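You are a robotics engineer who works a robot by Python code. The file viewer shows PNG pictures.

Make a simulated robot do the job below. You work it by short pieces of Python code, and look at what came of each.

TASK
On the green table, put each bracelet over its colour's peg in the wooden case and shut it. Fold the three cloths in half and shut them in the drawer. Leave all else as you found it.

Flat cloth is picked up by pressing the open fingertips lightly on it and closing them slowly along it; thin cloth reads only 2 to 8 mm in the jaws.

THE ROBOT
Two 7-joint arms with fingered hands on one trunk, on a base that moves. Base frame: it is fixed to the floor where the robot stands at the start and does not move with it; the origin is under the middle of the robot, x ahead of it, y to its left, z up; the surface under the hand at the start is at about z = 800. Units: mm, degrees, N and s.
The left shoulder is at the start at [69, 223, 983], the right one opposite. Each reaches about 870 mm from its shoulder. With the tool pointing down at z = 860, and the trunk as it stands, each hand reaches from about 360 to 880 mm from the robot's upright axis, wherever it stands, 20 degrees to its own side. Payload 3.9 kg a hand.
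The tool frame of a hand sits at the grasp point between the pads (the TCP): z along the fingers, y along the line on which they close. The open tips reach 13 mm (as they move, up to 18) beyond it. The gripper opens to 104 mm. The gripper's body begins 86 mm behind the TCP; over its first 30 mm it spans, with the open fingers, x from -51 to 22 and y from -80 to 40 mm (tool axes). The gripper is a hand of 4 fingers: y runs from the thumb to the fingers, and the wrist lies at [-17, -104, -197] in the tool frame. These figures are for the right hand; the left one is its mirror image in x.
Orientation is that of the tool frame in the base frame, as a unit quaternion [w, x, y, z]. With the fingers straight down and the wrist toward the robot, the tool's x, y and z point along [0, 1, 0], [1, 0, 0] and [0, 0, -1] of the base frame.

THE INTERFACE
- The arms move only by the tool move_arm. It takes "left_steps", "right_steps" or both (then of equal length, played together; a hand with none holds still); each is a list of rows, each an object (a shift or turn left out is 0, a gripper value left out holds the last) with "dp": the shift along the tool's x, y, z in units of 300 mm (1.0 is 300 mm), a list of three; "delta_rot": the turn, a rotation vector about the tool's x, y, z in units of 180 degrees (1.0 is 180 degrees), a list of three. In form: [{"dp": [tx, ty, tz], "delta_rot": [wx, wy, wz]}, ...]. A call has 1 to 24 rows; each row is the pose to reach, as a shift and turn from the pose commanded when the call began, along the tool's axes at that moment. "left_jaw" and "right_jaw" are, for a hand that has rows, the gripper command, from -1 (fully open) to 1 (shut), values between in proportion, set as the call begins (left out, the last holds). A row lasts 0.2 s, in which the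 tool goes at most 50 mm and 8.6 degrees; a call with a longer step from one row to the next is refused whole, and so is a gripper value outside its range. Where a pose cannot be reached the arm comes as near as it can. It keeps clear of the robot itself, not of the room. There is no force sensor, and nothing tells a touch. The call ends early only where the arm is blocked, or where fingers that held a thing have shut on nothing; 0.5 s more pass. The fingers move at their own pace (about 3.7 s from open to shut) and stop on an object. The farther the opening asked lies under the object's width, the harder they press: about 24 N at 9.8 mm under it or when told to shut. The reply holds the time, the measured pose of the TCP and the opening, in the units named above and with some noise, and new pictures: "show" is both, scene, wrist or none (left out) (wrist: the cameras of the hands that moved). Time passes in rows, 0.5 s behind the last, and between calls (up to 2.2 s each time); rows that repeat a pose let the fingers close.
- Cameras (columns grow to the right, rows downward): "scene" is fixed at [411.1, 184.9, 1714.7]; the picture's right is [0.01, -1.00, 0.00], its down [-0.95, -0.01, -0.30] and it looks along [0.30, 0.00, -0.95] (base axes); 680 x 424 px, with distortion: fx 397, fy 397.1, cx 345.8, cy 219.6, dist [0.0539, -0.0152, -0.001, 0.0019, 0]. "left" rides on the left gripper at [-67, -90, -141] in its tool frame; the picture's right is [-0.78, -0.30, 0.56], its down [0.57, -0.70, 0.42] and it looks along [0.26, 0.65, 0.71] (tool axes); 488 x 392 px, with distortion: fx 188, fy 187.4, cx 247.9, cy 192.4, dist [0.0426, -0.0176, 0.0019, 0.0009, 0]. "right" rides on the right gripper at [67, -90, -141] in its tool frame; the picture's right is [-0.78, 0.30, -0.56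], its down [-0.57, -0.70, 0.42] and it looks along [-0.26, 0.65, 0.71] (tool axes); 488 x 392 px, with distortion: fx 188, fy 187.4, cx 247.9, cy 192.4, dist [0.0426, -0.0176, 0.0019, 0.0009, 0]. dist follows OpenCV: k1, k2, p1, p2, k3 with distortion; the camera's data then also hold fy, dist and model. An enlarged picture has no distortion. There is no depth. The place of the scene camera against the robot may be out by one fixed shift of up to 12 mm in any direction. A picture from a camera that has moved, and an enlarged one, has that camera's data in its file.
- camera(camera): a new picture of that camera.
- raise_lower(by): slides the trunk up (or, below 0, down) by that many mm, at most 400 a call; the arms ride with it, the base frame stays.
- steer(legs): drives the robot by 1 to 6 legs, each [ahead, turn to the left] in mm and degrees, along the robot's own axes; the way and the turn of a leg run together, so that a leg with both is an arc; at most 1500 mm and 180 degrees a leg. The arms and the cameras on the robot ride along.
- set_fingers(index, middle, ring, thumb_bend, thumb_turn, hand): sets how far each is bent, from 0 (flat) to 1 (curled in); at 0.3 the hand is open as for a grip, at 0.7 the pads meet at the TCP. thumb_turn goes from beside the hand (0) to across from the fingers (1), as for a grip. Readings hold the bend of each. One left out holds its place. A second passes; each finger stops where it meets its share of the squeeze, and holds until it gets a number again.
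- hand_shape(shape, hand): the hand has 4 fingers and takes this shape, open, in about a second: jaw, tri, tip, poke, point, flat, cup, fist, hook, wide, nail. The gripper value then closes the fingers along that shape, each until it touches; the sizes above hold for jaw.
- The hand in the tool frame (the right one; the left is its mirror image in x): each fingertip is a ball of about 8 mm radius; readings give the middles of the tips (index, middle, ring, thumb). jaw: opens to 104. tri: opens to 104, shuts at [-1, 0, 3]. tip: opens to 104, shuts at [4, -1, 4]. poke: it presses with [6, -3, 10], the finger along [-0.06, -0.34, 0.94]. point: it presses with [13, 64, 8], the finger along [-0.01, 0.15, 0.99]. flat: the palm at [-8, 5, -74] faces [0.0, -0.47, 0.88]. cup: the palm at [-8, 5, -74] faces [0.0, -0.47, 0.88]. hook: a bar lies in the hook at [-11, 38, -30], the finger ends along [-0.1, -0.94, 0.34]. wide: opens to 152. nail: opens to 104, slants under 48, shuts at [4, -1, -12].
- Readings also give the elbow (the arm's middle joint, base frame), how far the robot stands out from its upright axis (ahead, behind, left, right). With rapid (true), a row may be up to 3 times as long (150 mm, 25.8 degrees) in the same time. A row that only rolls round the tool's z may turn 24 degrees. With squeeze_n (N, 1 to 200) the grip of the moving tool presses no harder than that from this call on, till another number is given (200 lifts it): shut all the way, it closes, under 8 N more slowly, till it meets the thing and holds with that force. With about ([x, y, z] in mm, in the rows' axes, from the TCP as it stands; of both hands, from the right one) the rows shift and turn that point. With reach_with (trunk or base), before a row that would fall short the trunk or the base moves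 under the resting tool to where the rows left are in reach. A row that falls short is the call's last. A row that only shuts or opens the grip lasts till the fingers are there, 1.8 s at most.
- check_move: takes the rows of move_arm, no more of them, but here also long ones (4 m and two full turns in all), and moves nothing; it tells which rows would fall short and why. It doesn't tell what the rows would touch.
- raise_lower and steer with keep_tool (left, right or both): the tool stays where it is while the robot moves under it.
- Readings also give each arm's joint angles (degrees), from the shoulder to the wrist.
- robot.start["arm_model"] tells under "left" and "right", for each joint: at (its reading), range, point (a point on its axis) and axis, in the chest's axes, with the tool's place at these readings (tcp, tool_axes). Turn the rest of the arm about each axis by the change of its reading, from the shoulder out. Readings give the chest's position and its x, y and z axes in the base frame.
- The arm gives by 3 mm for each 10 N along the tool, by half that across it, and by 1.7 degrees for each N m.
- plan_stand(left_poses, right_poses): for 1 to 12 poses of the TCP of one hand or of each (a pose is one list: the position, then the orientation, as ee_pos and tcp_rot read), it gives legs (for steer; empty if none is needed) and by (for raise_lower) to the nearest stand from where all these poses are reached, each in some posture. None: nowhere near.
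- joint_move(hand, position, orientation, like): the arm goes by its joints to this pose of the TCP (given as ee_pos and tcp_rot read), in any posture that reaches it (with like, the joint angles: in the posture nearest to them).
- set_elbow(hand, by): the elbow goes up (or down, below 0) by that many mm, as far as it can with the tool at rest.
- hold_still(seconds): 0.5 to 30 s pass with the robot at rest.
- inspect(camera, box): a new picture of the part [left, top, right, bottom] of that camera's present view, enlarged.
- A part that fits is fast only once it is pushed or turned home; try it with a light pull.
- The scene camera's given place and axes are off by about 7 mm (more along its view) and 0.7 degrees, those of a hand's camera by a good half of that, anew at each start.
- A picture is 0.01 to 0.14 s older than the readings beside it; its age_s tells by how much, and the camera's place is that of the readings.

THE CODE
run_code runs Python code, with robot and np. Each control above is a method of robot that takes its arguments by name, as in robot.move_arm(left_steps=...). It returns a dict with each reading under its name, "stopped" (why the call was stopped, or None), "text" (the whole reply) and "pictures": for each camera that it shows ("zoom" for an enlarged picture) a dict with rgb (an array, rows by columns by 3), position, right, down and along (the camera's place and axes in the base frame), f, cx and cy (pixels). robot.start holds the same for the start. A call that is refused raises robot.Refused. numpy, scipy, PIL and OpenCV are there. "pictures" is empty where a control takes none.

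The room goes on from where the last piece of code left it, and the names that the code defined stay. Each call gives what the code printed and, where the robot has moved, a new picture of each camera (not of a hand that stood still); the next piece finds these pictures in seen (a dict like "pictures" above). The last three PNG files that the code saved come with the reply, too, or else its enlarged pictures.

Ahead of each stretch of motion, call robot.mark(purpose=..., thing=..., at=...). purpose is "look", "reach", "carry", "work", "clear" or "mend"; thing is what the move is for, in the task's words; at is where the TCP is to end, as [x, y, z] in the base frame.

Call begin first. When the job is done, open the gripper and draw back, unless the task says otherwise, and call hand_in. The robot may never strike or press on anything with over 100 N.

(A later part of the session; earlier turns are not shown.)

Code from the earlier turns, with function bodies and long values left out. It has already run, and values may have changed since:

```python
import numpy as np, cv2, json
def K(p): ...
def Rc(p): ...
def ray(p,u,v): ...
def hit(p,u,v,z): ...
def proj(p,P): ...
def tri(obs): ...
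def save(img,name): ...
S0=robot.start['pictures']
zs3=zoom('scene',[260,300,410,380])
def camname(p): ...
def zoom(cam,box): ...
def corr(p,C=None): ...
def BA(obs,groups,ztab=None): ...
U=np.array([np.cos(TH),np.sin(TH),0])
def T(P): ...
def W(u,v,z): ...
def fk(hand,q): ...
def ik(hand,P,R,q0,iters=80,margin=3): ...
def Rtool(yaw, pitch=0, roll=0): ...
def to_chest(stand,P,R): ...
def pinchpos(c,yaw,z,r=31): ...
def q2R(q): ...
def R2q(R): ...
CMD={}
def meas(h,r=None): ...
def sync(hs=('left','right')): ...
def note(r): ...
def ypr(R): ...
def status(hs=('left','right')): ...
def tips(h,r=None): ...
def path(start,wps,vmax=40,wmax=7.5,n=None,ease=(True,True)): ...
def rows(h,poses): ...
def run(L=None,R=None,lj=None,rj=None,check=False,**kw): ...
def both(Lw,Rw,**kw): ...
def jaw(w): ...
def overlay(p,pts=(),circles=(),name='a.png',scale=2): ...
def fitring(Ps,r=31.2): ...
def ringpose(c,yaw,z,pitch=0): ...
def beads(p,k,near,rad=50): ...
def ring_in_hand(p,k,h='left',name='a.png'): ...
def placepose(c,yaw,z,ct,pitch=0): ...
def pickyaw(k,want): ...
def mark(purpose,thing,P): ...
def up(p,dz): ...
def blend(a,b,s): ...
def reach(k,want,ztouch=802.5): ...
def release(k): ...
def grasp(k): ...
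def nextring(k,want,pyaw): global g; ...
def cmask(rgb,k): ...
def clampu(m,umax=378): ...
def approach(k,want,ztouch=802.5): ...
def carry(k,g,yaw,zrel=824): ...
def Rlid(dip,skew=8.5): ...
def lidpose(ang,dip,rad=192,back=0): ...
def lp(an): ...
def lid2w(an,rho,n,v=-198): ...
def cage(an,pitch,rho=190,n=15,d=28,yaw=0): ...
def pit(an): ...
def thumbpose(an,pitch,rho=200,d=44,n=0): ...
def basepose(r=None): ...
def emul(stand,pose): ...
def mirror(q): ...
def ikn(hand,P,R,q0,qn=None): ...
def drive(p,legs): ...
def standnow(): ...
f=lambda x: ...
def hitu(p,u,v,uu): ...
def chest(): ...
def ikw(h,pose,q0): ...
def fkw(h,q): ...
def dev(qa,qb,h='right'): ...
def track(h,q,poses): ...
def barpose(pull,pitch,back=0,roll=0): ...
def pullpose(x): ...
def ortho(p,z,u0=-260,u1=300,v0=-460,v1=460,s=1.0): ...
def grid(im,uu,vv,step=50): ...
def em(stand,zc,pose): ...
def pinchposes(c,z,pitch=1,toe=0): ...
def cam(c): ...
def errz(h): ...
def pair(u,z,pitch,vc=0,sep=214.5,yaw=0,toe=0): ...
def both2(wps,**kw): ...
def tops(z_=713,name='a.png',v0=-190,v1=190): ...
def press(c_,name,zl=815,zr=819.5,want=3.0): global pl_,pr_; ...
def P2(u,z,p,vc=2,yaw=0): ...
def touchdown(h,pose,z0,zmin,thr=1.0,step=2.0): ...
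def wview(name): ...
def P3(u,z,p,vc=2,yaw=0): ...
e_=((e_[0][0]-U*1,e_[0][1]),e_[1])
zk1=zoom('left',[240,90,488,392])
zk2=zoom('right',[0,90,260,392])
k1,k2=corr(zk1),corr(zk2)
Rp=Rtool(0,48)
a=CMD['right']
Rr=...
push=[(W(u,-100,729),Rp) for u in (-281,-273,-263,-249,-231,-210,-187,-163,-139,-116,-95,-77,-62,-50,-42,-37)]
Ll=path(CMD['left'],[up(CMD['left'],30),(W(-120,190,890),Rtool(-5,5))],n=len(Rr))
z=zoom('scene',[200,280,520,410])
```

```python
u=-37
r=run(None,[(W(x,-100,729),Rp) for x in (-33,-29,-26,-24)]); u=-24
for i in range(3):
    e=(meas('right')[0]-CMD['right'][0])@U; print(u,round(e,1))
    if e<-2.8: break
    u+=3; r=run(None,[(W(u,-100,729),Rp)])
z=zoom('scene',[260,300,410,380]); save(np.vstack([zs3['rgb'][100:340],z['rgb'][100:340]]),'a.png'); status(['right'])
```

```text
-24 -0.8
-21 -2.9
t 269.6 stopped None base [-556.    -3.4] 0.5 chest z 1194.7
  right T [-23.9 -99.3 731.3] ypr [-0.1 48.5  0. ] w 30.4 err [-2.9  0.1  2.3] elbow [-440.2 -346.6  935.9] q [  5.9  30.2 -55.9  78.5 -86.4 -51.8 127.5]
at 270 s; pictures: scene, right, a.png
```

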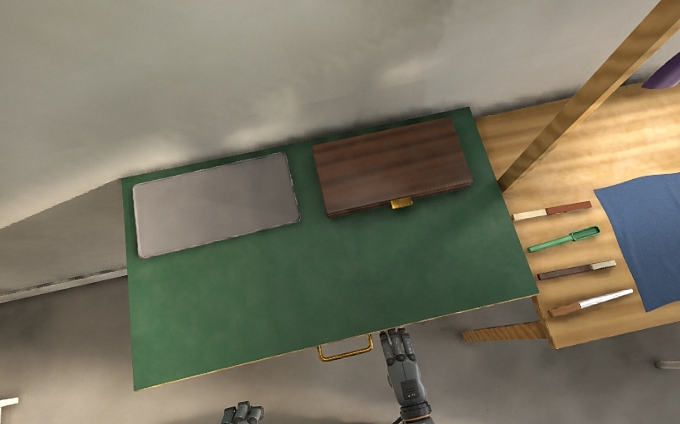

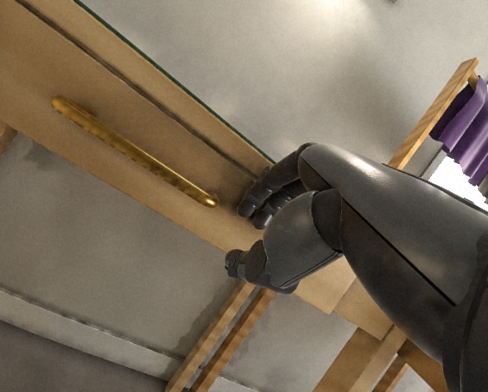

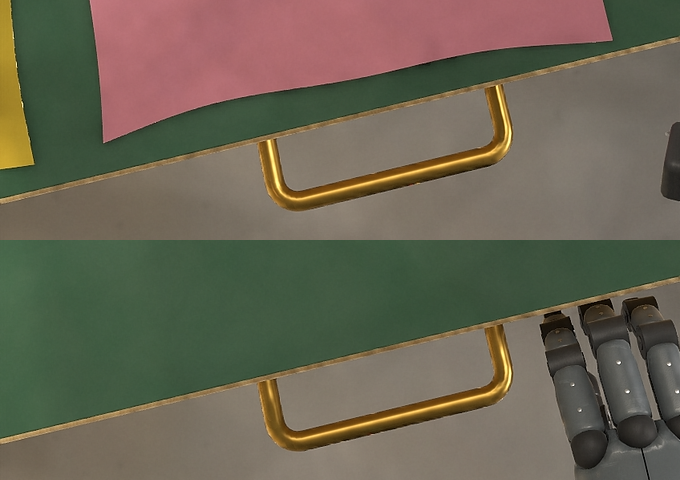

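```python
Rr=path(CMD['right'],[(W(-70,-102,735),Rp),(W(-120,-150,810),Rtool(3,28)),(W(-125,-190,880),Rtool(5,10))],vmax=26)
Ll=[CMD['left']]*len(Rr)
r=run(Ll,Rr,check=True)
if 'short' not in r['text']:
    mark('clear','drawer',Rr[-1][0]); r=run(Ll,Rr,lj=-1,rj=-1); status()
fin=cam('scene'); save(np.vstack([S0['scene']['rgb'],fin['rgb']]),'a.png')
z=zoom('right',[60,20,330,230]); a_=z['rgb']; z=zoom('left',[200,0,488,230]); save(np.hstack([a_,z['rgb']]),'b.png')
z=zoom('scene',[260,300,410,380]); z2_=zoom('scene',[290,90,490,230]); save(np.vstack([z['rgb'][100:340],z2_['rgb']]),'c.png')
```

```text
every row is in reach
left fingertips at the last pose, as now bent (base frame): [[292.0, 352.0, 888.0], [289.0, 372.0, 888.0], [286.0, 391.0, 892.0], [248.0, 355.0, 887.0]]
right fingertips at the last pose, as now bent (base frame): [[369.0, 2.0, 881.0], [373.0, -17.0, 880.0], [381.0, -36.0, 885.0], [328.0, -21.0, 873.0]]
t 272.3 stopped None base [-555.9   -3.4] 0.5 chest z 1194.6
  left T [-121.   190.9  890.4] ypr [-4.9  4.9  0.1] w 95.8 err [-1.2  0.7  0.4] elbow [-483.9  461.3 1030. ] q [ -3.3  58.8 -32.5 142.4  10.  -70.6  56.3]
  right T [-125.2 -189.   880.8] ypr [ 5.2 10.1  0.1] w 102.8 err [-0.5  0.9  0.8] elbow [-475.1 -490.7 1080. ] q [ -2.8  70.8 -40.9 142.7  -1.2 -61.1  72.4]
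at 273 s; pictures: scene, right, left, a.png, b.png, c.png
```

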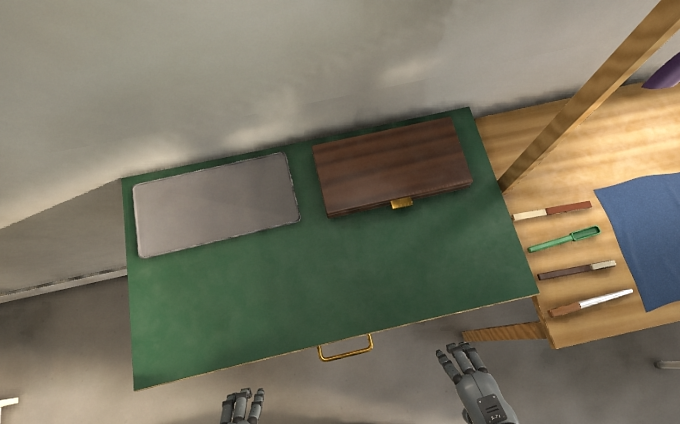

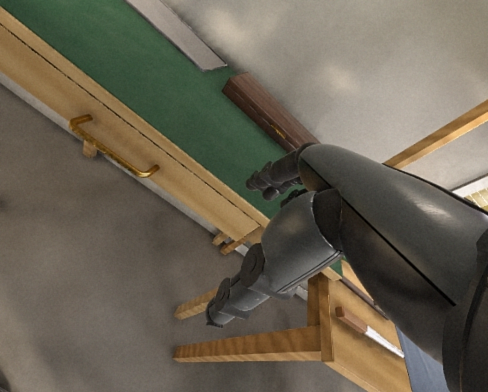

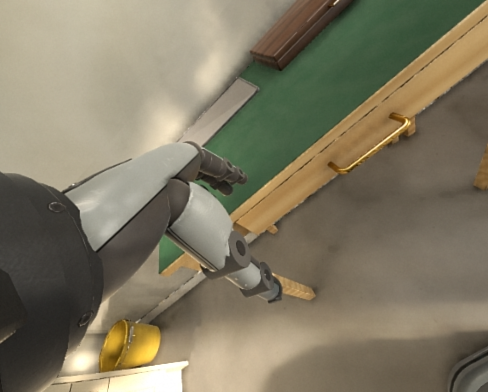

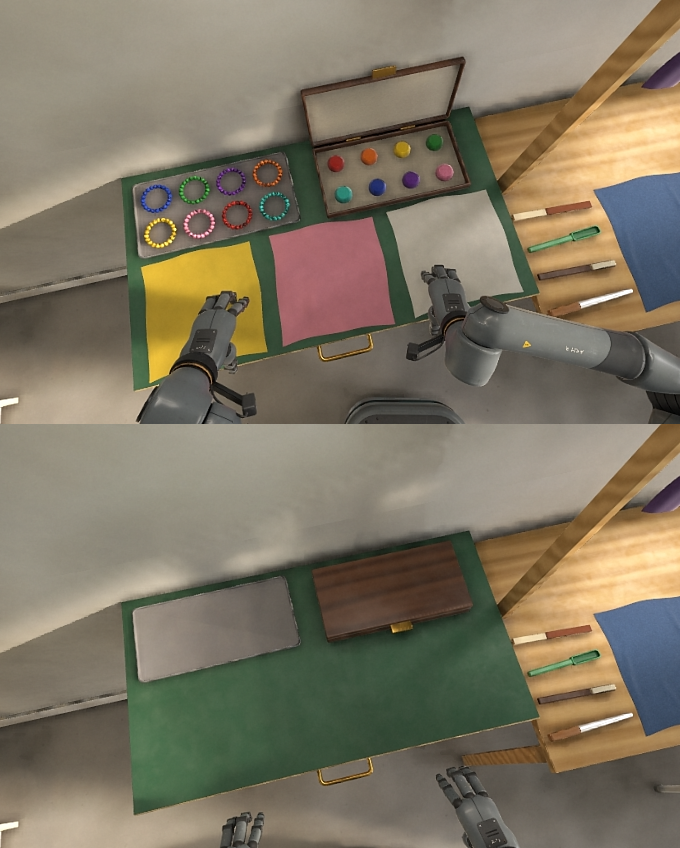

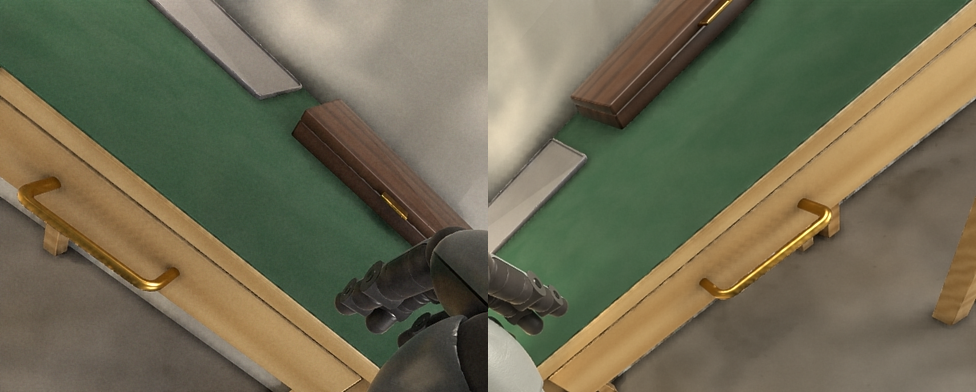

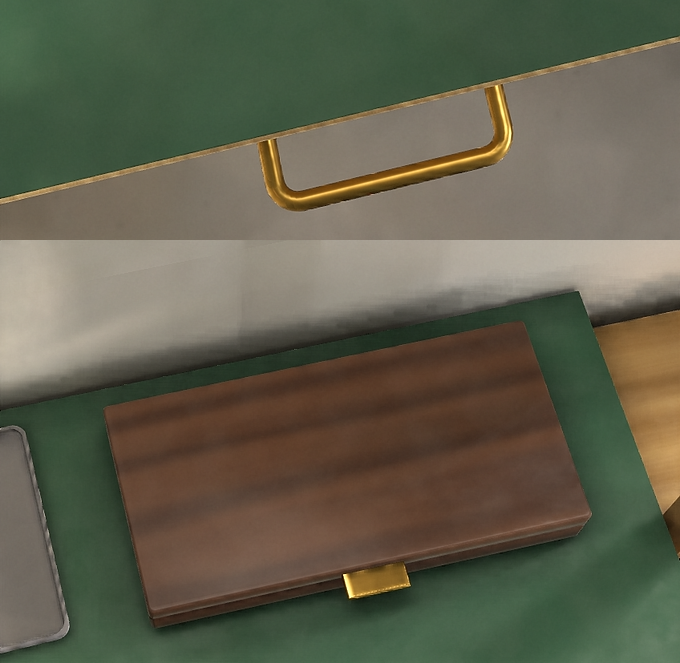

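Request:
hand_in()

```text
Handed in.
```

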